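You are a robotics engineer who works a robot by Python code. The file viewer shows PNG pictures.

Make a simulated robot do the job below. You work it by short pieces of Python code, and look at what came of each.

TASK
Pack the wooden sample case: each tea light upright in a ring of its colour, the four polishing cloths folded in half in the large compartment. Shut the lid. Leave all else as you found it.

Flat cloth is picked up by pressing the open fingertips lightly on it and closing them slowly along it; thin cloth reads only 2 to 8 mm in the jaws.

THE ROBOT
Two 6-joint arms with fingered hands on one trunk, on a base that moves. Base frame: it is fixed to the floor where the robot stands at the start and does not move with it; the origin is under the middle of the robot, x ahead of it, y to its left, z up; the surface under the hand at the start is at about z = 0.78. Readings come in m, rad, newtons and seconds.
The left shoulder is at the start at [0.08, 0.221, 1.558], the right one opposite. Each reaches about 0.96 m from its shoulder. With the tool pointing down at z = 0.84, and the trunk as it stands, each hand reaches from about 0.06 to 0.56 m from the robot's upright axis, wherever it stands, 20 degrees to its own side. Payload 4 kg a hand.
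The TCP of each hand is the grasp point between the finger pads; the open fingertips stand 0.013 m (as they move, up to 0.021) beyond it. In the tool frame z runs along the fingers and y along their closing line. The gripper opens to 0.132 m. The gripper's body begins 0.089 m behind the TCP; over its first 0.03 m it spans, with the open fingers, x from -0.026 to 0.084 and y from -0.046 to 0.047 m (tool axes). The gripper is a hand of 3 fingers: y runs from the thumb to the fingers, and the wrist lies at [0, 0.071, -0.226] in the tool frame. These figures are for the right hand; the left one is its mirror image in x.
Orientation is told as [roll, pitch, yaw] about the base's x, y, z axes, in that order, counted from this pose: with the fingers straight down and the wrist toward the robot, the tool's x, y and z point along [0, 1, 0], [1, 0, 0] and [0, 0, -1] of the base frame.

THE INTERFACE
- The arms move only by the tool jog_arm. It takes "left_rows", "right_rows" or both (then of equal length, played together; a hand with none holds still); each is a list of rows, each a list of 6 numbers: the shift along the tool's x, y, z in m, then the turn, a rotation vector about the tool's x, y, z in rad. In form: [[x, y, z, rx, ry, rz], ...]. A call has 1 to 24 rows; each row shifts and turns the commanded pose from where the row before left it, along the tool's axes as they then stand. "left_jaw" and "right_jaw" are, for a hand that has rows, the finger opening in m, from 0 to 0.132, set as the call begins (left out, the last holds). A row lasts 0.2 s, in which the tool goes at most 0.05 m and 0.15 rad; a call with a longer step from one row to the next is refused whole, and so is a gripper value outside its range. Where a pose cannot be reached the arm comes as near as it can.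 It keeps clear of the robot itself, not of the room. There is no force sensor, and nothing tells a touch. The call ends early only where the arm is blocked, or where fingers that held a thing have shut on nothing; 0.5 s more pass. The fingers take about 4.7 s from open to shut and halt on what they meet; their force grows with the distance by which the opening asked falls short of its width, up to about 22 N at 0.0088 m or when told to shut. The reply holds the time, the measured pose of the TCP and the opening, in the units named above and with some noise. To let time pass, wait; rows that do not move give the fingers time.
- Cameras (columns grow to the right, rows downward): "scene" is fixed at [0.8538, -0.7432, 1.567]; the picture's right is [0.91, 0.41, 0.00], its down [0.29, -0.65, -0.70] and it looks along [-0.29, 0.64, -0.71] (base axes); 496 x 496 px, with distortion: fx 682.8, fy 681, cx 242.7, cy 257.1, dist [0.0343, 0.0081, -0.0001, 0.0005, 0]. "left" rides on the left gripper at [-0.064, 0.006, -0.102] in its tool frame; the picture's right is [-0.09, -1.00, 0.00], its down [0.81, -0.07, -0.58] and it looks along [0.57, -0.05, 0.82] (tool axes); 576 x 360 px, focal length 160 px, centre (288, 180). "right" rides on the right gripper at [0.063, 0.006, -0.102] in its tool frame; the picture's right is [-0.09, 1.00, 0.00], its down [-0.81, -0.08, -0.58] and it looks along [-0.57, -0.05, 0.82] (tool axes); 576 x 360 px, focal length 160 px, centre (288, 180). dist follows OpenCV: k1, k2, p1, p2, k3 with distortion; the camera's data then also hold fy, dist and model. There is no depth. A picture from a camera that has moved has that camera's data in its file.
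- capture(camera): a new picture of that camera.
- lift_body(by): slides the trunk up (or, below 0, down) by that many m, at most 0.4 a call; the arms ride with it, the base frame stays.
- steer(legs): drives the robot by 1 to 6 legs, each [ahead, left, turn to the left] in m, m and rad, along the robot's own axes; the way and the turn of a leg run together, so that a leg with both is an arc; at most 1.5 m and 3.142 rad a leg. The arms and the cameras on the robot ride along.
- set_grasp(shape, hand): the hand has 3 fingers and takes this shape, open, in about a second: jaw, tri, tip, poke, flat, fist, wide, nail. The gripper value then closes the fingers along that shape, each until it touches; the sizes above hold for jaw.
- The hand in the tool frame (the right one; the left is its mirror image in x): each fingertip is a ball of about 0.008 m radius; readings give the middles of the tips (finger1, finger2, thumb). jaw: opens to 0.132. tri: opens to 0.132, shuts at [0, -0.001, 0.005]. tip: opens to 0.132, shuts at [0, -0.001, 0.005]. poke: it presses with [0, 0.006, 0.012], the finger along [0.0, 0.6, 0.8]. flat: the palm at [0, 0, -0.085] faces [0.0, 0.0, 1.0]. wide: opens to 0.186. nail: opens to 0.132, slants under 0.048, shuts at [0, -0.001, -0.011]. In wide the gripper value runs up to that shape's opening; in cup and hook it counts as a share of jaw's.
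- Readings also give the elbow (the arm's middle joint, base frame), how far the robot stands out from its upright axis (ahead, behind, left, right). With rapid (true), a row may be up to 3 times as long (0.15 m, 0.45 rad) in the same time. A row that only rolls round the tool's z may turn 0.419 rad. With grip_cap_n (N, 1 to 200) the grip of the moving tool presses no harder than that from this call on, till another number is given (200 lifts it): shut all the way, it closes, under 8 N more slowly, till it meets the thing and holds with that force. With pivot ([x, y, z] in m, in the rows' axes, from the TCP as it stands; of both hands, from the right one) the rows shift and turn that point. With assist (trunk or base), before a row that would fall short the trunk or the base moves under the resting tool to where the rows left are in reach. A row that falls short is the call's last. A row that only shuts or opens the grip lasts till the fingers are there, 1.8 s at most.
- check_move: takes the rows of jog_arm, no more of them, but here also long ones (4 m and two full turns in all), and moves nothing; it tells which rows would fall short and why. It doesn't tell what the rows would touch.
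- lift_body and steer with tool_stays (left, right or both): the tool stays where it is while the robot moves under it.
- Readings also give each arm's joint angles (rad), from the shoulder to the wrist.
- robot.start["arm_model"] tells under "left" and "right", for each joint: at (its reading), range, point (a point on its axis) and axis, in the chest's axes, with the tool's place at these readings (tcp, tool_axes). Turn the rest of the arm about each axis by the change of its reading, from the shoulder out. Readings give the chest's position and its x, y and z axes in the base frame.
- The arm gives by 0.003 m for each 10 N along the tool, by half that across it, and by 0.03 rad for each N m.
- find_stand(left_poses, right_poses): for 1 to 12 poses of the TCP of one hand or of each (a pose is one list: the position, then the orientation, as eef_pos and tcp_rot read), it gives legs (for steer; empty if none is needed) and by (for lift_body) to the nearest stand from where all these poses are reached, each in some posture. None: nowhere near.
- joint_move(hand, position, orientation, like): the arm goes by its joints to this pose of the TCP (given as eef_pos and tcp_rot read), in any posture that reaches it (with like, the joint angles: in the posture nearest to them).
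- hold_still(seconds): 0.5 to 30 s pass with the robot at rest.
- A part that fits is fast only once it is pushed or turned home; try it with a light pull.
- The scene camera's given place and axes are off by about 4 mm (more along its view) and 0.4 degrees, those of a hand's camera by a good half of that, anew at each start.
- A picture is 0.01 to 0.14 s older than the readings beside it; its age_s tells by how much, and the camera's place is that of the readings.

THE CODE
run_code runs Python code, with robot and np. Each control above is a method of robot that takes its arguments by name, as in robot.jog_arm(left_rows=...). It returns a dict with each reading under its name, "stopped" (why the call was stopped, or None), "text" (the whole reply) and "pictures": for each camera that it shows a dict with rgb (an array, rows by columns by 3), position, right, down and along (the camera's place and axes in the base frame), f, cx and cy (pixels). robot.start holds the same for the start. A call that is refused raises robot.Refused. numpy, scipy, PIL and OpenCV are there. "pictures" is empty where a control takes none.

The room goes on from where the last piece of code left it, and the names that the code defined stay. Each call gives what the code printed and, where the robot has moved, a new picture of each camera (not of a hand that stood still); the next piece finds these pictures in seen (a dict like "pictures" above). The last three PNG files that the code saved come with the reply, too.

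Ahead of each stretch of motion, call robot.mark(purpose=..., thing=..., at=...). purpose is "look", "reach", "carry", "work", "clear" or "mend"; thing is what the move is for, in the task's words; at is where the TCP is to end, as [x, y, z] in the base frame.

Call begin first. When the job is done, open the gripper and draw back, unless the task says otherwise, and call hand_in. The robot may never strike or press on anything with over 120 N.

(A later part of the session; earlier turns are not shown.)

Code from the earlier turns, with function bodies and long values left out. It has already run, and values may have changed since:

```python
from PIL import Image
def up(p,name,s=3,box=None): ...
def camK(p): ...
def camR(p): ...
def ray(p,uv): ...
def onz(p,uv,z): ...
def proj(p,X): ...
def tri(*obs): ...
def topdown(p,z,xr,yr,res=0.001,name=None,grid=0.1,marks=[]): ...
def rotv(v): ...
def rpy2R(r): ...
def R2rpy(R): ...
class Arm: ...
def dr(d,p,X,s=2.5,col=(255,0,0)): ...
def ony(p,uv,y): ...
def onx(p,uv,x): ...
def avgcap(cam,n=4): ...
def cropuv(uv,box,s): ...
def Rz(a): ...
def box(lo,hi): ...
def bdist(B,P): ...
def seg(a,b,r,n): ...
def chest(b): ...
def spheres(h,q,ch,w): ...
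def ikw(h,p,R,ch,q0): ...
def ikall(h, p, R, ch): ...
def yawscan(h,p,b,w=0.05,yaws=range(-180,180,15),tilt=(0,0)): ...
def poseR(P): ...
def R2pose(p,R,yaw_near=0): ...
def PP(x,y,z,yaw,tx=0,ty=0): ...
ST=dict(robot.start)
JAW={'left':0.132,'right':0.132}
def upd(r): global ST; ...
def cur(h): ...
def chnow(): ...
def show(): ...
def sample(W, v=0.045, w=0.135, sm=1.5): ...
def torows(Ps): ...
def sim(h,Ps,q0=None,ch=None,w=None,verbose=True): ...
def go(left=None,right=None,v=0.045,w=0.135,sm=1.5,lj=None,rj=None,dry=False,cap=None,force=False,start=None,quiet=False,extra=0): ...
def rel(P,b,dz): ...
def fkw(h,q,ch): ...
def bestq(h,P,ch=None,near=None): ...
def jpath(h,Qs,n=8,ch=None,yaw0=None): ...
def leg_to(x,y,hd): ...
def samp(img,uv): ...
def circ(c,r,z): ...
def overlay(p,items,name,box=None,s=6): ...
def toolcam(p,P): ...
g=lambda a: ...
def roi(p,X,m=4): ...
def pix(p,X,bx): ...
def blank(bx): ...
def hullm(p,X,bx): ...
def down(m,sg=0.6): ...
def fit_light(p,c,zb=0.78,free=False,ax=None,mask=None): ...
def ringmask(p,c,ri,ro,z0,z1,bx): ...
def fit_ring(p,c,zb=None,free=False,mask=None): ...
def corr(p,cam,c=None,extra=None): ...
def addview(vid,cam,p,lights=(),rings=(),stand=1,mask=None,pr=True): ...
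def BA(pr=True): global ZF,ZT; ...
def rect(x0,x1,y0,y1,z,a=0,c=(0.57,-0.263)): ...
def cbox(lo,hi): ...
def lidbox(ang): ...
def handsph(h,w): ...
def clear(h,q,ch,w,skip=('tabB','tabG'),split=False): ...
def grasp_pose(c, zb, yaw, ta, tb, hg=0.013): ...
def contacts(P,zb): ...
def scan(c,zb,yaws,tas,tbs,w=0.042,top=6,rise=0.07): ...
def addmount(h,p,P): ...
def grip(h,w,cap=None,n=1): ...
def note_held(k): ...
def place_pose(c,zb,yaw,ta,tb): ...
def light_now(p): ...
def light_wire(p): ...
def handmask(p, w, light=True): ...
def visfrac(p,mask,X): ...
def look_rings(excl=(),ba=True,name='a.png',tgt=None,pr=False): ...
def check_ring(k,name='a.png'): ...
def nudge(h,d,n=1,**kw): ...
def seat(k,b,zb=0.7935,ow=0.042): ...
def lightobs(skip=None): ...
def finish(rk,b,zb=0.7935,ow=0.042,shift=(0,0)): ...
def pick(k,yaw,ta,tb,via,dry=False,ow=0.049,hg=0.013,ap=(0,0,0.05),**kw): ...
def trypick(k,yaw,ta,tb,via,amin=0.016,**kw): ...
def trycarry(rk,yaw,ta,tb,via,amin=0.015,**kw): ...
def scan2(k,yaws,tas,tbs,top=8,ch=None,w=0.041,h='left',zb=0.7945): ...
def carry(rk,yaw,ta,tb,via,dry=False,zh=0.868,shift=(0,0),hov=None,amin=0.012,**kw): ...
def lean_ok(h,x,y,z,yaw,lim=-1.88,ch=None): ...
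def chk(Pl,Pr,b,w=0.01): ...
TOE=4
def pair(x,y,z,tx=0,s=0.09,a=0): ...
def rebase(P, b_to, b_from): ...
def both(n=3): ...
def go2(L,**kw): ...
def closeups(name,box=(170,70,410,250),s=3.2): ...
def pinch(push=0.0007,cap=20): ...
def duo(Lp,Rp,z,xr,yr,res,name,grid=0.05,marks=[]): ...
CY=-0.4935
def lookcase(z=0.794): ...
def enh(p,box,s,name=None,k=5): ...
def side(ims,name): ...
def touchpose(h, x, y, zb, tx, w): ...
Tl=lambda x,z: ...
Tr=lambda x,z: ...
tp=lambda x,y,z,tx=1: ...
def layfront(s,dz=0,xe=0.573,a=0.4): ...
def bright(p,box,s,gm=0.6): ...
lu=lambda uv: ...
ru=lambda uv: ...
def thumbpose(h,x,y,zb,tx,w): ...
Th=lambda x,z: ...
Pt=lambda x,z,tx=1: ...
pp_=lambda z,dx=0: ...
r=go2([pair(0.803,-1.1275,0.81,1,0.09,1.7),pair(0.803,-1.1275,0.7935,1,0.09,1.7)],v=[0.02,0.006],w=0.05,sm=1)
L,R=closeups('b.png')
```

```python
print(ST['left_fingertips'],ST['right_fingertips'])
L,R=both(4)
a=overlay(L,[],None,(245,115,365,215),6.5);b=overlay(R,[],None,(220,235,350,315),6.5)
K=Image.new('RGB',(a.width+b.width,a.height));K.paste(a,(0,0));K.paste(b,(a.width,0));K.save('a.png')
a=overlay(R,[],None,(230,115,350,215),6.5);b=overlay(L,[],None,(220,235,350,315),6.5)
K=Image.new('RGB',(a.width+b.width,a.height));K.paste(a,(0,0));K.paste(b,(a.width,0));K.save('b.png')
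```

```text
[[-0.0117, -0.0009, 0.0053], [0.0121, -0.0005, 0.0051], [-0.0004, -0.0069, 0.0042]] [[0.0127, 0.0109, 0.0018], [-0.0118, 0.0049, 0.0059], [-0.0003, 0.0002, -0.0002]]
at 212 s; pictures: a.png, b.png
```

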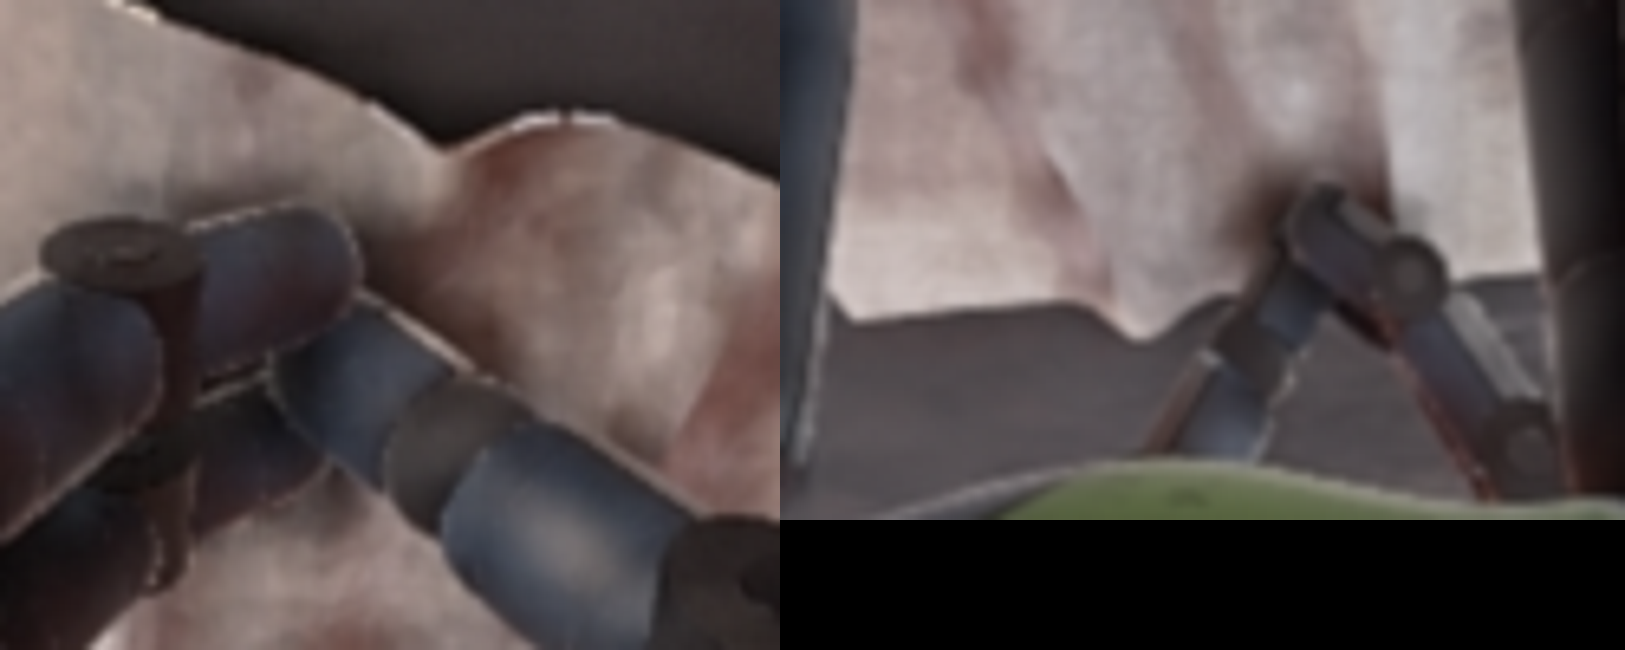

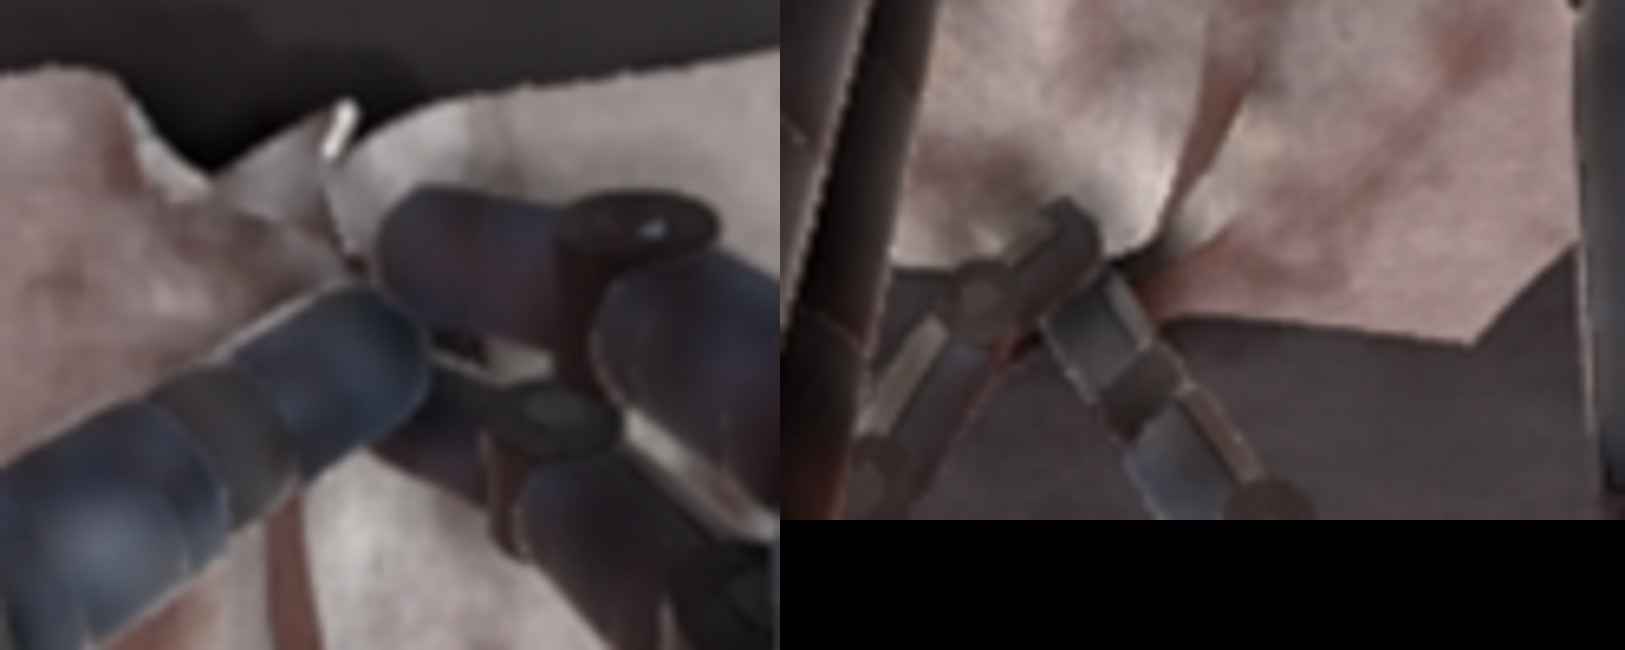

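```python
robot.mark(purpose="mend",thing="white polishing cloth",at=[0.812,-1.038,0.794])
pl=PP(0.806,-1.0375,0.818,-180+TOE+1.7,2.5,0);pr=cur('right').copy();pr[2]+=0.013
r=go([pl],[pr],v=0.012,w=0.05,sm=0.5)
grip('left',0.048);show()
L,R=closeups('b.png');duo(L,R,0.782,(0.64,0.99),(-1.30,-0.95),0.0005,'a.png')
print(ST['left_fingertips'],ST['right_fingertips'])
```

```text
sim left: rows 3 err 0.0001 margin (0.357, 6, 3) dq 0.03 arm (0.0959, 'tabB', 48, 0) fingers (0.1454, 'wall', 45, 3) qend [-0.28  0.53  0.    0.98 -0.3  -0.92 -2.64]
 sim right: rows 3 err 0.0000 margin (0.178, 6, 3) dq 0.02 arm (0.0965, 'tabB', 48, 0) fingers (0.1464, 'wall', 45, 0) qend [-0.21  0.48  0.    1.03 -0.2  -0.85 -2.82]
  off left [-0.8 -0.4 -2.2  0.   1.4  1.5]
  off right [-0.3 -1.1 -3.4 -1.   4.  -0.2]
grip [0.0486] None 214.4
t 214.4 stopped None base [0.1294, -1.105, -0.003] chest [0.1302, -1.1045, 1.4103]
  left [ 0.8052 -1.0379  0.8157] [-174.3    2.6    0.1] w 0.0486 q [-0.28  0.52  0.    1.   -0.3  -0.92 -2.64]
  right [ 0.8053 -1.2174  0.8057] [178.    1.1  -0. ] w 0.0 q [-0.21  0.47  0.    1.04 -0.2  -0.85 -2.82]
[[-0.012, 0.0325, 0.0064], [0.0117, 0.0317, 0.0055], [0.0005, -0.0337, 0.004]] [[0.012, 0.0091, 0.0014], [-0.0123, 0.0051, 0.007], [-0.0003, 0.0004, -0.0003]]
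at 214 s; pictures: scene, right, left, b.png, a.png
```

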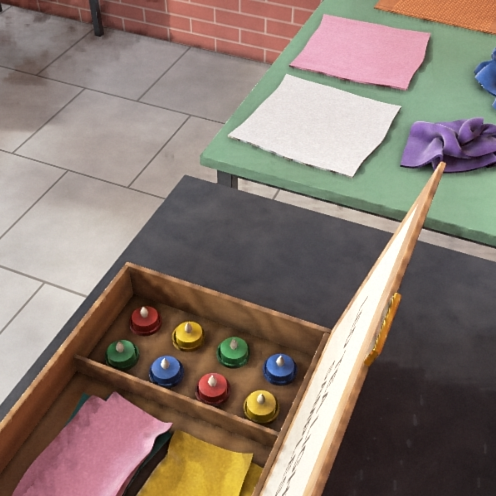

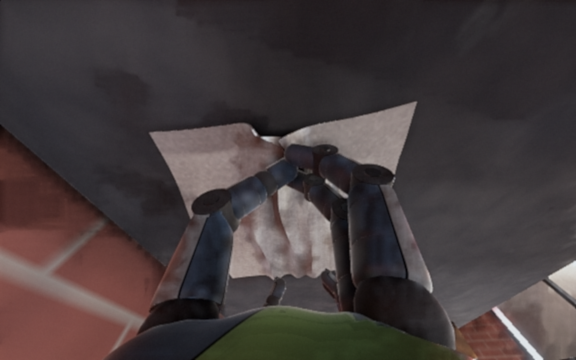

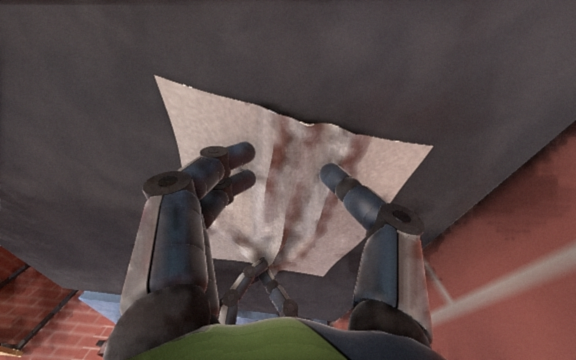

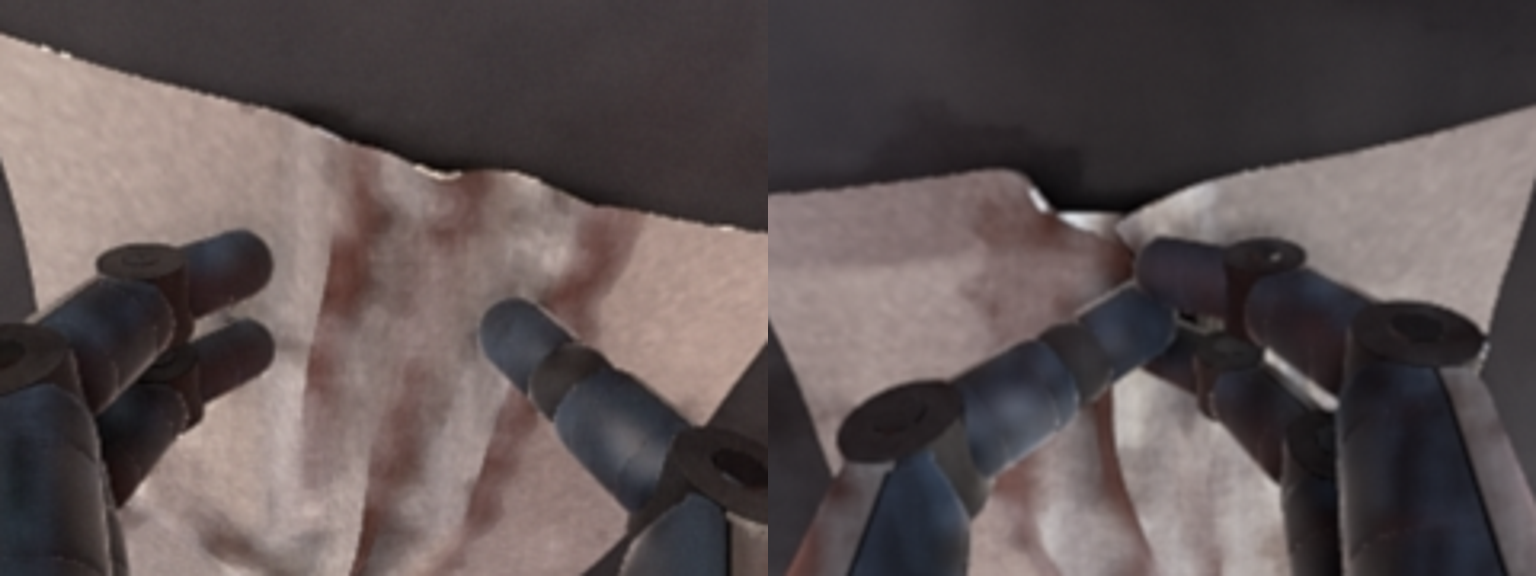

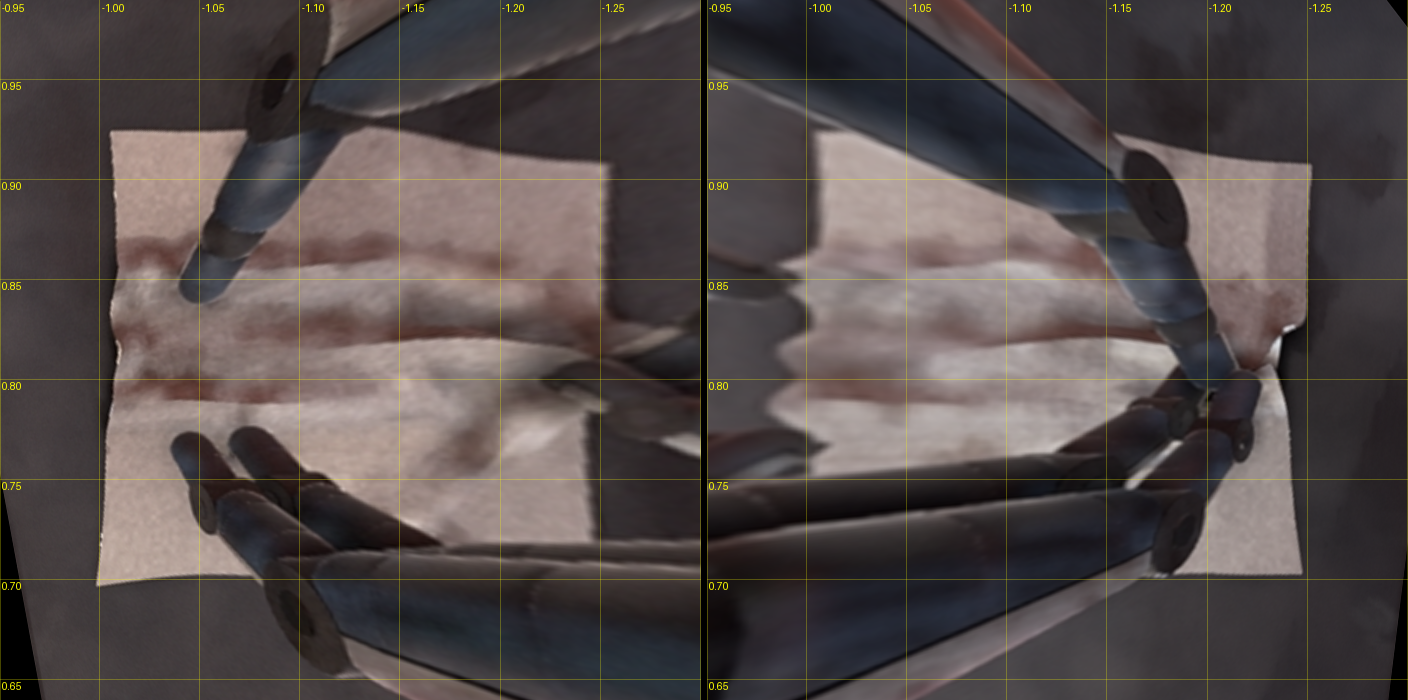

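```python
pl=PP(0.8045,-1.0375,0.7935,-180+TOE+1.7,3.0,0)
r=go([pl],v=0.008,w=0.05,sm=0.5);show();print(ST['left_fingertips'])
rows=[[0,0,0.0007,0,0,0]]+[[0.]*6]*9
r=upd(robot.jog_arm(left_rows=rows,left_jaw=0.0,grip_cap_n=20));JAW['left']=0.004;show()
L,R=closeups('b.png');duo(L,R,0.782,(0.64,0.99),(-1.30,-0.95),0.0005,'a.png')
print(ST['left_fingertips'],ST['right_fingertips'])
```

```text
sim left: rows 4 err 0.0001 margin (0.364, 6, 1) dq 0.03 arm (0.0935, 'tabB', 48, 4) fingers (0.1397, 'wall', 45, 0) qend [-0.28  0.55  0.    0.89 -0.31 -0.85 -2.62]
  off left [ 1.   0.5  3.3 -0.1  0.3 -3.8]
t 215.6 stopped None base [0.1294, -1.105, -0.003] chest [0.1293, -1.1045, 1.4105]
  left [ 0.8055 -1.037   0.7968] [-174.3    3.    -0.2] w 0.0478 q [-0.28  0.54  0.    0.9  -0.32 -0.86 -2.62]
  right [ 0.8047 -1.2174  0.8059] [178.    1.1  -0. ] w 0.0 q [-0.21  0.47  0.    1.03 -0.2  -0.85 -2.82]
[[-0.012, 0.0325, 0.0064], [0.0117, 0.0317, 0.0055], [0.0005, -0.032, 0.0038]]
t 220.4 stopped None base [0.1294, -1.105, -0.003] chest [0.1299, -1.1046, 1.4103]
  left [ 0.8046 -1.0377  0.7937] [-174.4    3.4   -0.2] w 0.0101 q [-0.28  0.55  0.    0.89 -0.32 -0.85 -2.62]
  right [ 0.8056 -1.2179  0.8058] [178.    1.1  -0. ] w 0.0 q [-0.21  0.47  0.    1.03 -0.2  -0.85 -2.82]
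[[-0.0126, -0.0051, 0.0025], [0.0122, -0.0069, 0.0023], [0.0001, -0.0194, 0.001]] [[0.012, 0.0091, 0.0014], [-0.0123, 0.0051, 0.007], [-0.0003, 0.0004, -0.0003]]
at 220 s; pictures: scene, left, b.png, a.png
```

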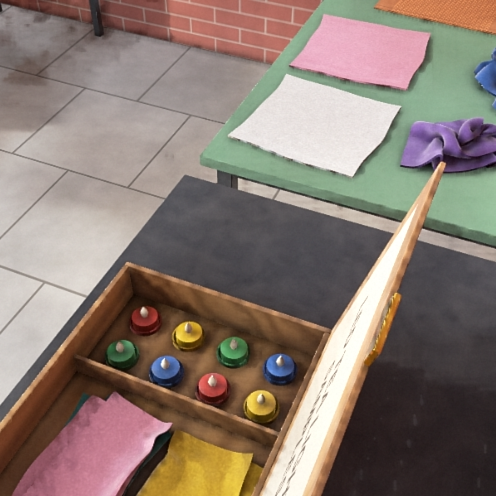

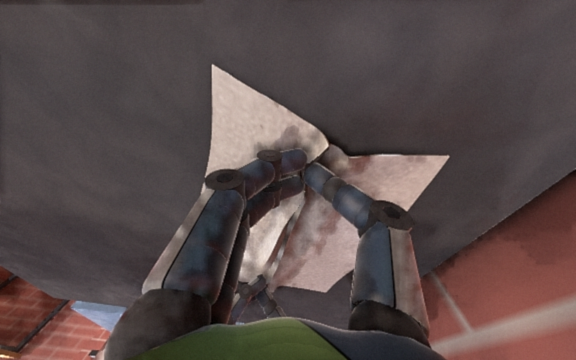

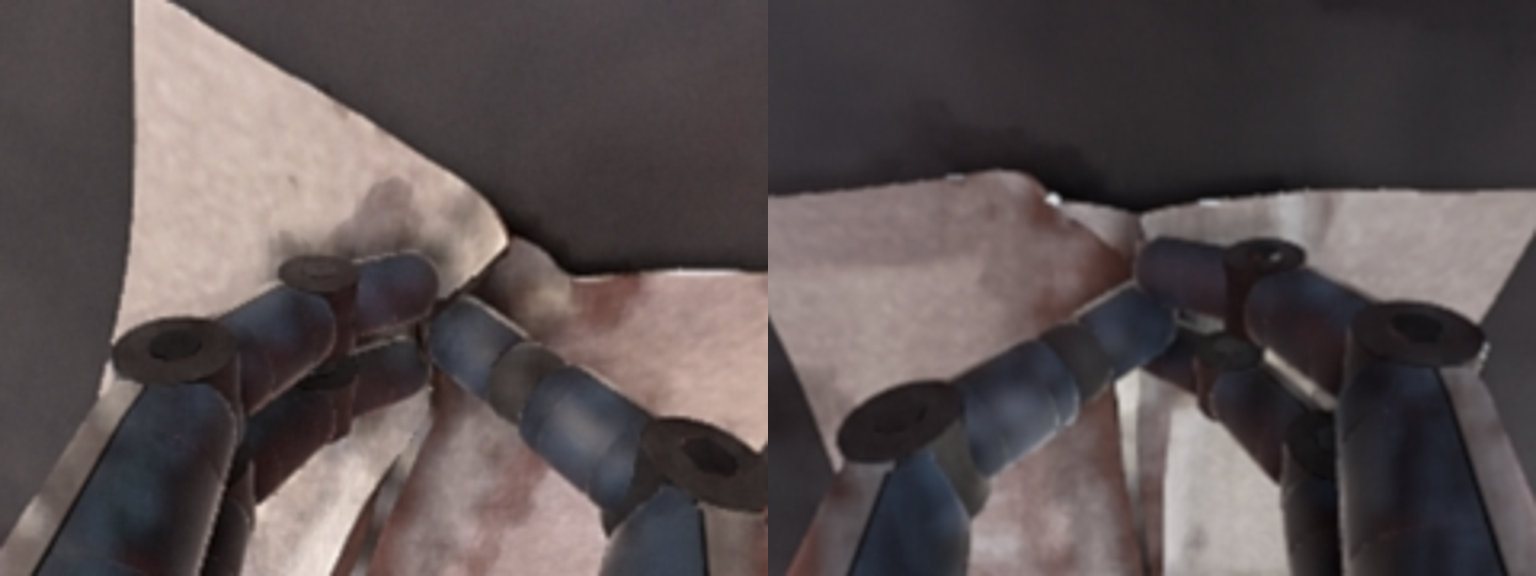

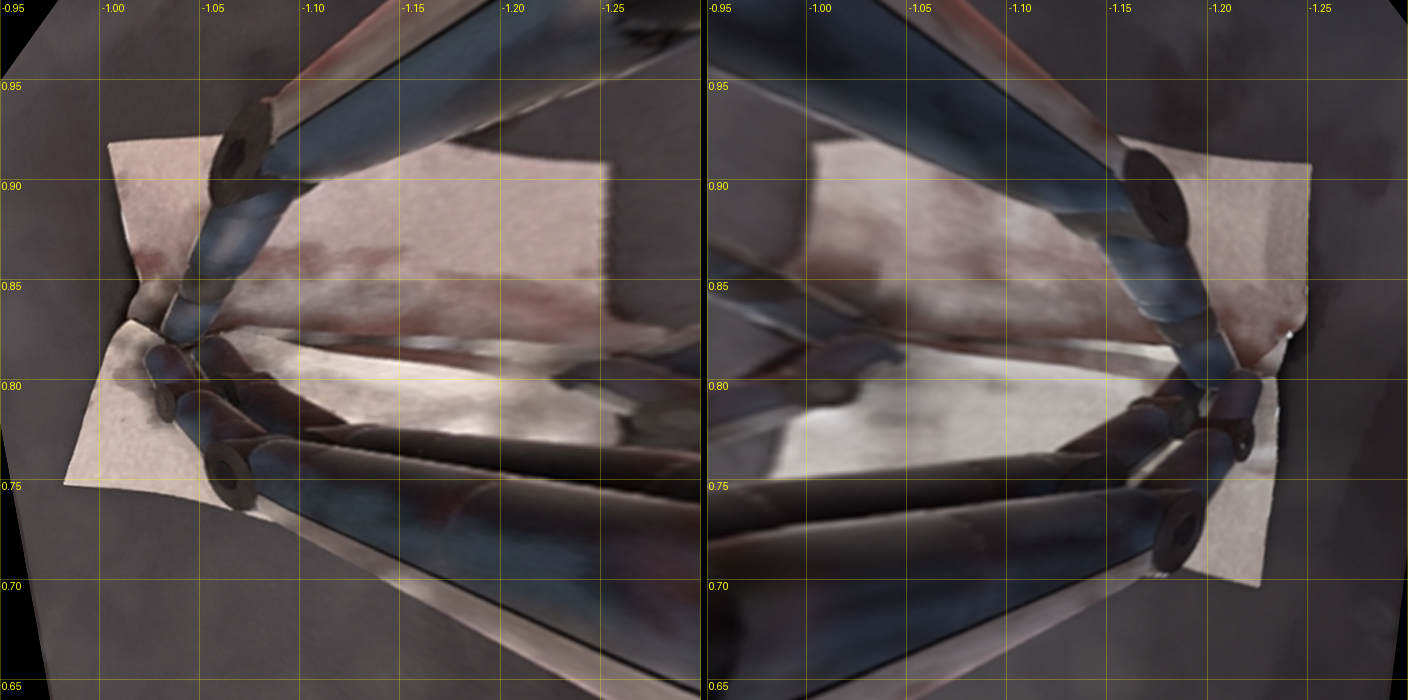

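```python
robot.mark(purpose="carry",thing="white polishing cloth",at=[0.575,-0.49,0.822])
def pairw(x,y,z,tx=0,s=0.089,a=0,off=0.012):
    l,r_=pair(x,y,z,tx,s,a);l=l.copy();l[:3]+=poseR(l)[:,1]*off;return l,r_
r=go2([pairw(0.808,-1.1275,0.85,1,0.089,-1),pairw(0.795,-1.1275,0.91,-2,0.089,0),pairw(0.72,-1.12,0.995,-8,0.089,0.2)],v=[0.015,0.022,0.025],w=0.06,sm=2)
show()
L,R=closeups('a.png',(120,40,460,340),2.4)
```

```text
sim left: rows 14 err 0.0000 margin (0.237, 6, 14) dq 0.11 arm (0.0935, 'tabB', 48, 0) fingers (0.146, 'wall', 45, 0) qend [-0.36  0.22  0.    1.93 -0.32 -1.37 -2.76]
 sim right: rows 14 err 0.0002 margin (0.165, 6, 13) dq 0.11 arm (0.1065, 'tabB', 48, 0) fingers (0.1465, 'wall', 45, 4) qend [-0.29  0.24  0.    1.91 -0.26 -1.35 -2.84]
  off left [-0.   0.4 -1.5 -0.2  3.5 -2.5]
  off right [-0.6  0.2 -0.6 -4.6  1.3  1.4]
t 223.8 stopped None base [0.1294, -1.105, -0.003] chest [0.1294, -1.1045, 1.4103]
  left [ 0.7078 -1.0315  0.9918] [-175.8   -7.8   -0.2] w 0.0096 q [-0.36  0.22  0.    1.93 -0.32 -1.37 -2.76]
  right [ 0.7197 -1.2088  0.9944] [175.9  -7.9   0. ] w 0.0 q [-0.3   0.23  0.    1.92 -0.26 -1.35 -2.83]
at 225 s; pictures: scene, right, left, a.png
```

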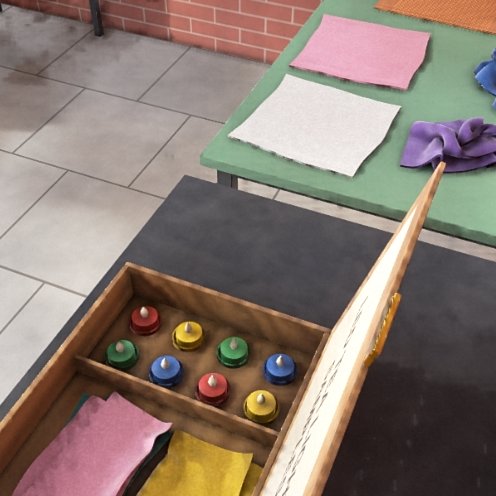

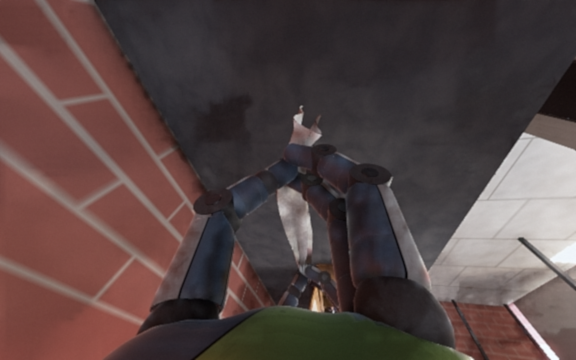

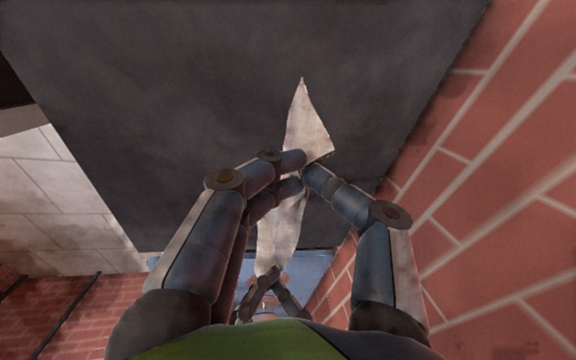

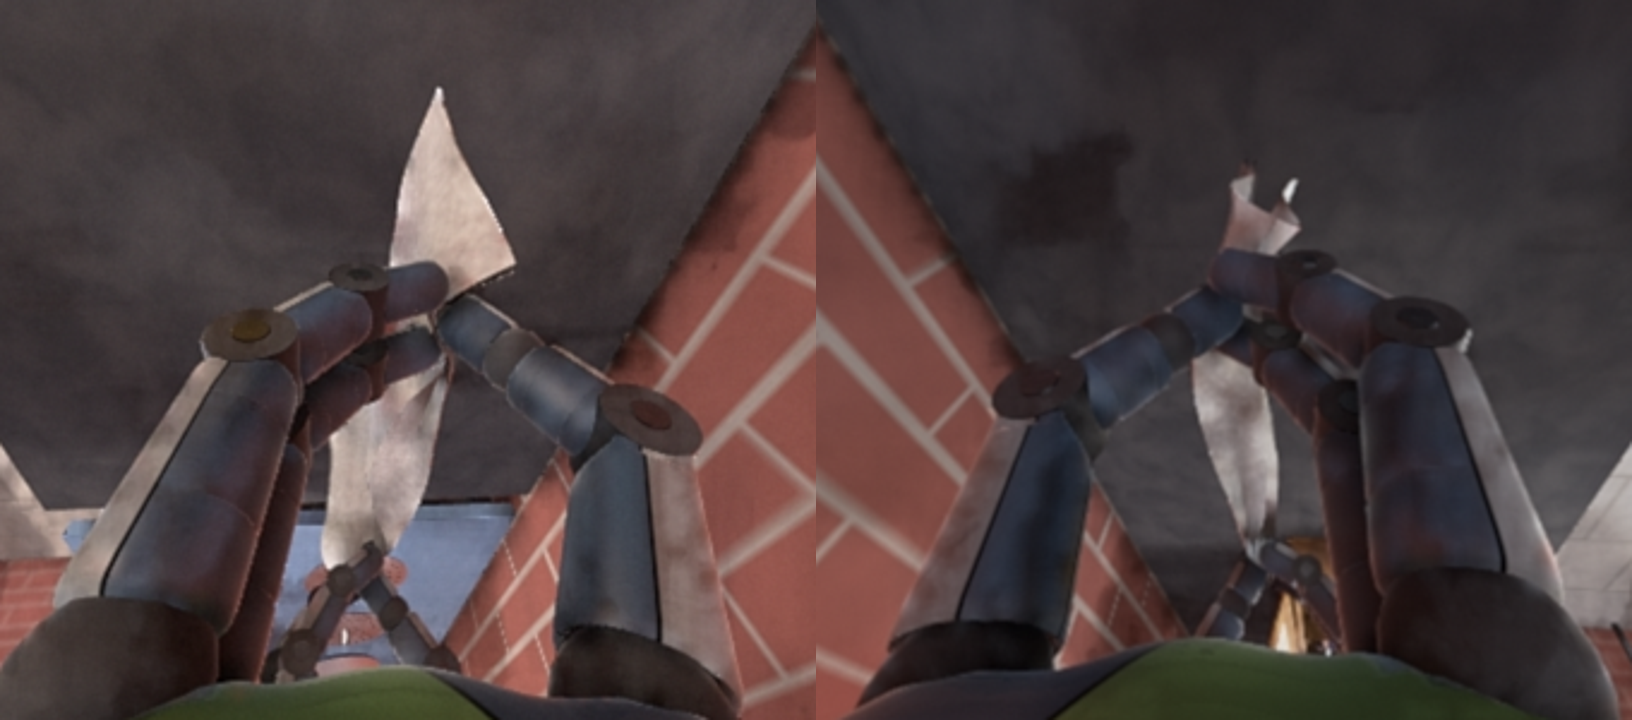

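```python
for xe in (0.10,0.08,0.06):
    out=[]
    for u in np.linspace(0,1,21):
        b=(0.1294+(xe-0.1294)*u,-1.105+(0.615)*u,0,1.41);ch=chest(b)
        for h in('left','right'):
            c,cf=clear(h,np.array(ST[h+'_joint angles']),ch,0.005,split=True);out+= [(c[0],c[1],h,round(u,2),'arm'),(cf[0],cf[1],h,round(u,2),'f')]
    print(xe,sorted(out)[:3])
def layback(dz=0.008,xe=0.58,s=0.089):
    return [pairw(0.683,CY,0.968+dz,-19,s,0.4),pairw(0.697,CY,0.935+dz,-22,s,0.4),pairw(0.675,CY,0.917+dz,-24,s,0.4),pairw(0.61,CY,0.845+dz,-31,s,0.4),pairw(xe,CY,0.812+dz,-33,s,0.4)]
for xe in (0.10,0.08,0.06):
    ch=chest((xe,-0.49,0,1.41));d=np.array([xe-0.1294,0.615,0,0,0,0])
    W={h:[cur(h)+d]+[p[i] for p in layback()] for i,h in enumerate(('left','right'))}
    Ps=sample(W,[0.03,0.018,0.016,0.018,0.015],0.07,3);print(xe)
    for h in W: sim(h,Ps[h],ch=ch,w=0.005)
```

```text
0.1 [(0.0422, 'lid', 'right', np.float64(0.9), 'f'), (0.0434, 'lid', 'right', np.float64(0.95), 'f'), (0.0446, 'lid', 'right', np.float64(1.0), 'f')]
0.08 [(0.0573, 'lid', 'left', np.float64(0.6), 'f'), (0.0594, 'lid', 'left', np.float64(0.65), 'f'), (0.0596, 'lid', 'right', np.float64(0.9), 'f')]
0.06 [(0.0688, 'lid', 'left', np.float64(0.6), 'f'), (0.072, 'lid', 'left', np.float64(0.65), 'f'), (0.0722, 'lid', 'left', np.float64(0.55), 'f')]
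0.1
 sim left: rows 19 err 0.0002 margin (0.24, 6, 1) dq 0.10 arm (0.0546, 'cF', 50, 19) fingers (0.0442, 'div', 16, 17) qend [-0.6  -0.32  0.    1.78 -1.23 -0.66 -1.74]
 sim right: rows 19 err 0.0000 margin (0.175, 6, 1) dq 0.10 arm (0.0384, 'cR', 53, 19) fingers (0.0415, 'cR', 13, 17) qend [-0.54 -0.31  0.    1.79 -1.17 -0.6  -1.81]
0.08
 sim left: rows 19 err 0.0002 margin (0.239, 6, 1) dq 0.10 arm (0.0546, 'cF', 50, 19) fingers (0.0442, 'div', 16, 17) qend [-0.55 -0.28  0.    1.74 -1.2  -0.63 -1.78]
 sim right: rows 19 err 0.0000 margin (0.175, 6, 1) dq 0.10 arm (0.0384, 'cR', 53, 19) fingers (0.0415, 'cR', 13, 17) qend [-0.5  -0.27  0.    1.76 -1.14 -0.57 -1.86]
0.06
 sim left: rows 19 err 0.0002 margin (0.239, 6, 1) dq 0.10 arm (0.0546, 'cF', 50, 19) fingers (0.0442, 'div', 16, 17) qend [-0.52 -0.23  0.    1.71 -1.17 -0.6  -1.81]
 sim right: rows 19 err 0.0000 margin (0.175, 6, 1) dq 0.10 arm (0.0384, 'cR', 53, 19) fingers (0.0415, 'cR', 13, 17) qend [-0.47 -0.22  0.    1.72 -1.11 -0.55 -1.9 ]
at 225 s; pictures: none, as the robot has not moved
```

```python
r=upd(robot.steer(legs=[leg_to(0.085,-0.487,0)]));show()
L,R=closeups('a.png',(120,40,460,340),2.4)
Sx=corr(avgcap('scene',2),'scene');up(Sx,'b.png',4,(80,260,330,496))
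```

```text
t 228.9 stopped None base [0.0878, -0.4786, -0.011] chest [0.0901, -0.4795, 1.4103]
  left [ 0.6685 -0.4085  0.9924] [-176.1   -7.9    0.3] w 0.0096 q [-0.36  0.22  0.    1.93 -0.32 -1.37 -2.76]
  right [ 0.6802 -0.5849  0.9949] [175.8  -7.9   0.1] w 0.0 q [-0.3   0.23  0.    1.92 -0.27 -1.35 -2.83]
at 230 s; pictures: scene, right, left, a.png, b.png
```

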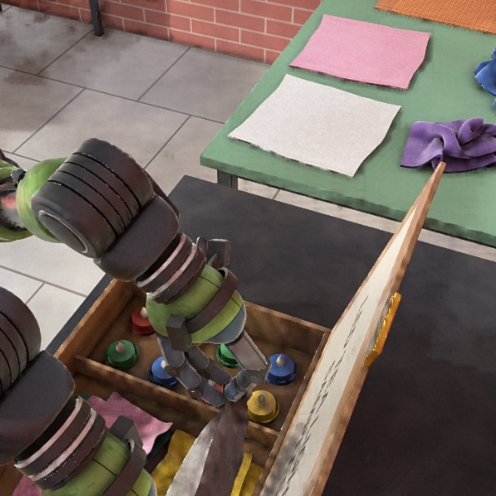

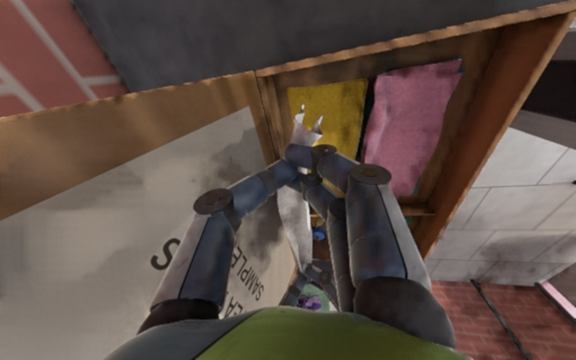

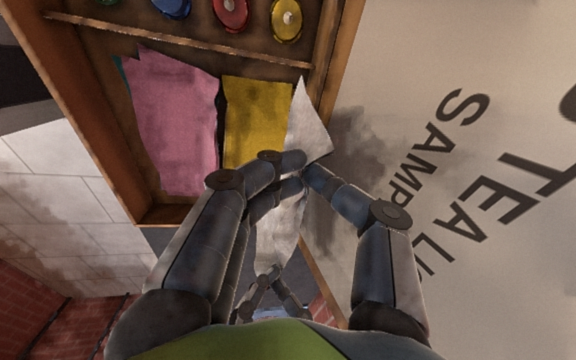

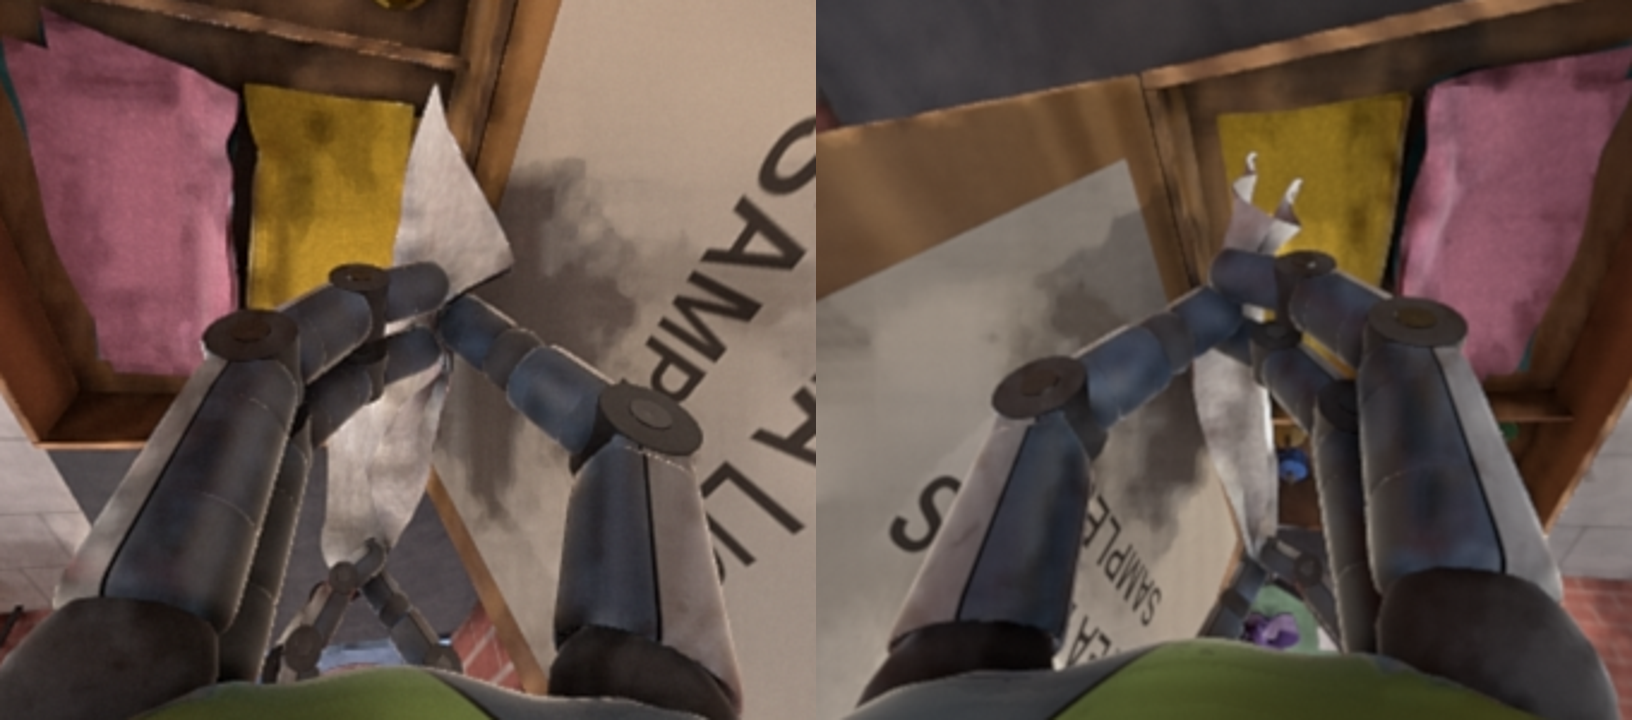

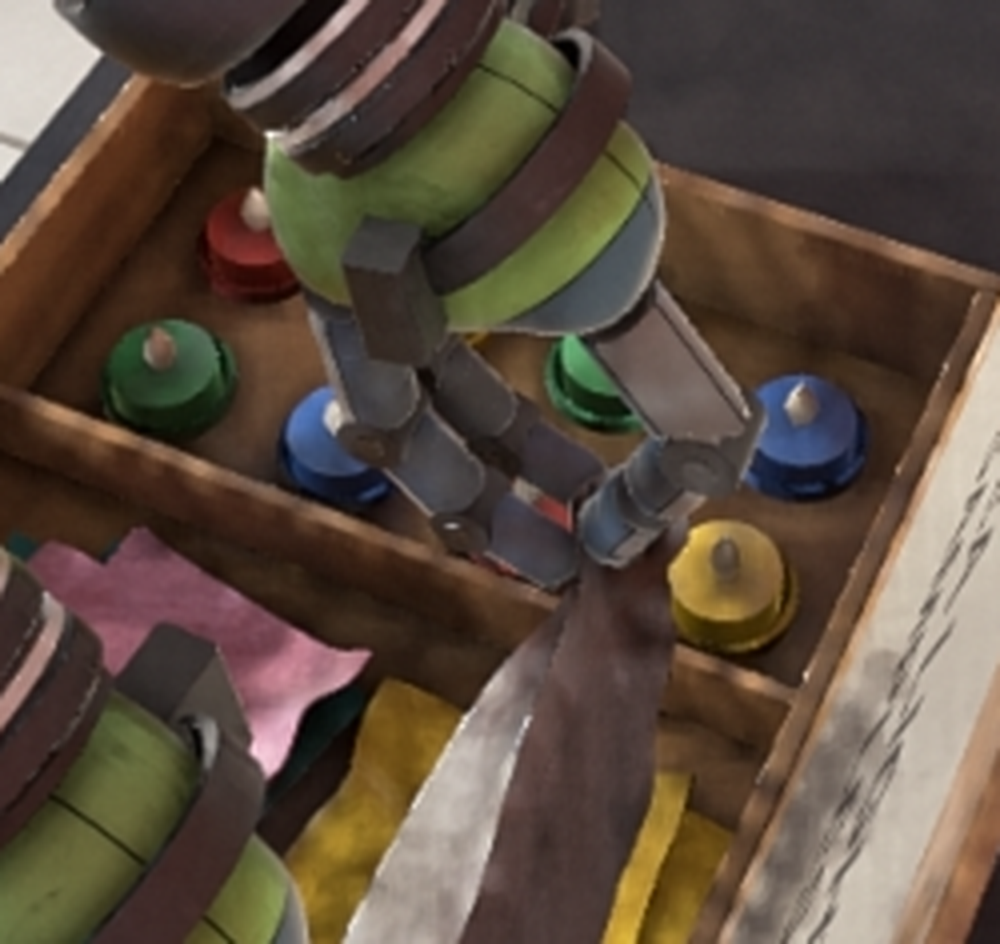

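```python
print('pink fold corner',tri((Sx,(172.5,422.6)),(L,(219,78.5))))
print('yellow fold corner',tri((Sx,(176.5,430.2)),(L,(222,75))))
for z in (0.91,0.89,0.87): print(z,np.round(onz(L,(301.5,75),z),3),np.round(onz(R,(302,104),z),3),np.round(onz(R,(320,114),z),3))
up(Sx,'b.png',7,(150,370,290,496))
side=overlay(L,[],None,(200,50,350,200),6);side.save('a.png')
```

```text
pink fold corner (array([ 0.5885, -0.3737,  0.8165]), [0.0011, 0.0011])
yellow fold corner (array([ 0.5897, -0.3706,  0.7947]), [0.0, 0.0])
0.91 [ 0.684 -0.348  0.91 ] [ 0.669 -0.611  0.91 ] [ 0.651 -0.598  0.91 ]
0.89 [ 0.688 -0.349  0.89 ] [ 0.671 -0.607  0.89 ] [ 0.651 -0.593  0.89 ]
0.87 [ 0.693 -0.35   0.87 ] [ 0.673 -0.604  0.87 ] [ 0.65  -0.588  0.87 ]
at 230 s; pictures: b.png, a.png
```

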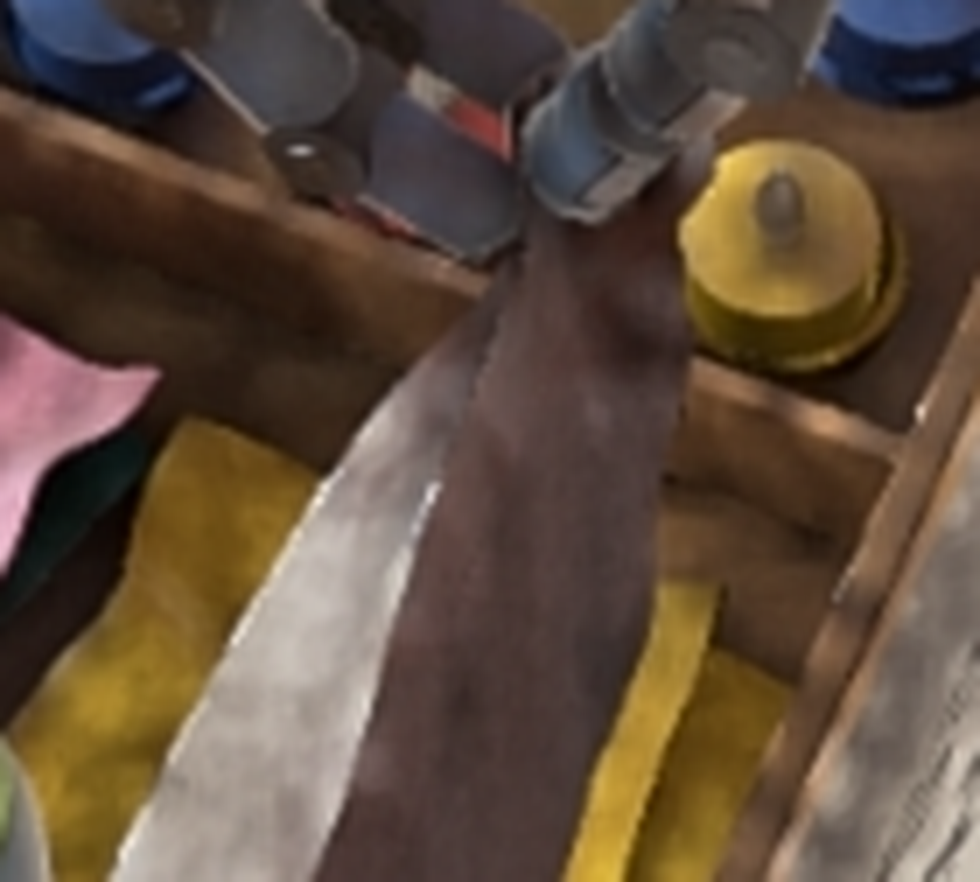

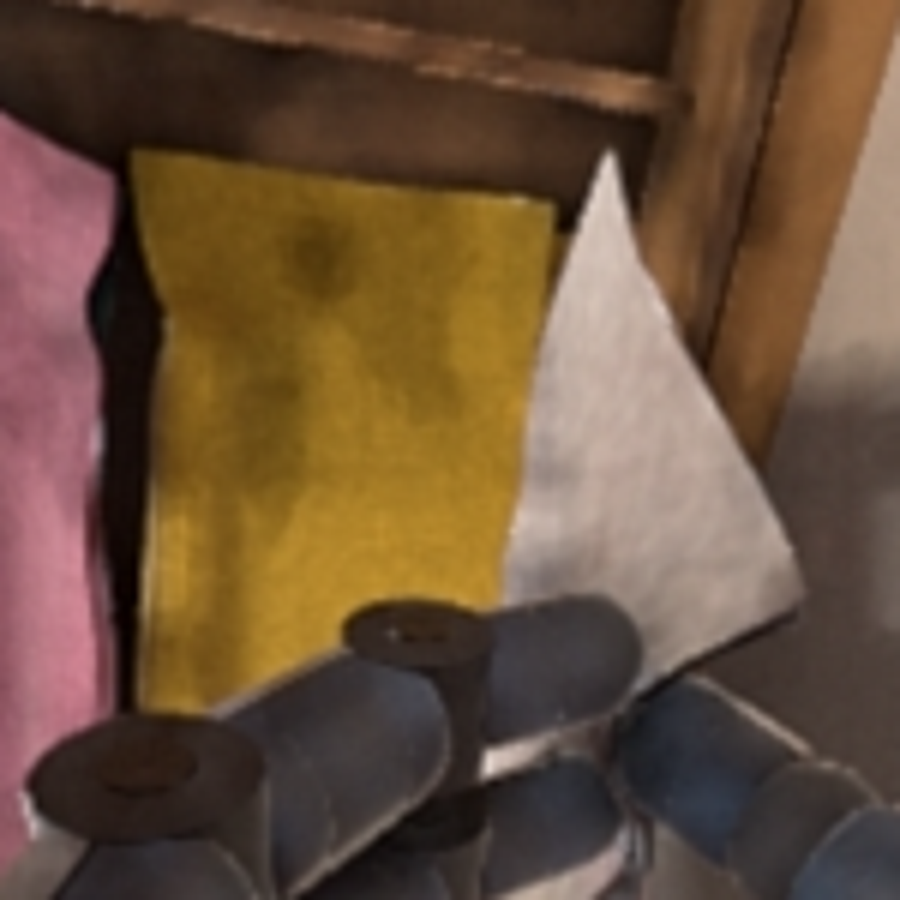

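```python
Y=-0.502;s=0.089
LB=[pairw(0.690,Y,0.962,-17,s,2.5),pairw(0.702,Y,0.928,-21,s,3),pairw(0.682,Y,0.908,-23,s,2.5),pairw(0.622,Y,0.85,-28,s,1),pairw(0.592,Y,0.826,-29,s,0.4)]
r=go2(LB,v=[0.022,0.018,0.016,0.018,0.015],w=0.06,sm=3);show()
L,R,Sx=lookcase(0.803)
```

```text
sim left: rows 17 err 0.0001 margin (0.246, 6, 1) dq 0.08 arm (0.0713, 'div', 53, 17) fingers (0.0481, 'lid', 32, 7) qend [-0.58 -0.24  0.    1.77 -1.04 -0.71 -1.93]
 sim right: rows 17 err 0.0000 margin (0.17, 6, 1) dq 0.10 arm (0.0494, 'cR', 53, 17) fingers (0.0313, 'lid', 32, 6) qend [-0.43 -0.26  0.    1.8  -0.88 -0.56 -2.13]
  off left [ 0.1  0.8  0.  -0.9  3.8  0.2]
  off right [-0.7  0.8  0.3 -1.6  5.7 -0.9]
t 233.5 stopped None base [0.0877, -0.4784, -0.011] chest [0.0892, -0.4778, 1.4103]
  left [ 0.581  -0.4131  0.8202] [-175.7  -28.8   -0.2] w 0.0094 q [-0.58 -0.24  0.    1.77 -1.04 -0.71 -1.93]
  right [ 0.5919 -0.5902  0.8263] [176.3 -28.7  -0.3] w 0.0 q [-0.43 -0.26  0.    1.81 -0.89 -0.56 -2.12]
at 233 s; pictures: scene, right, left, a.png, b.png
```

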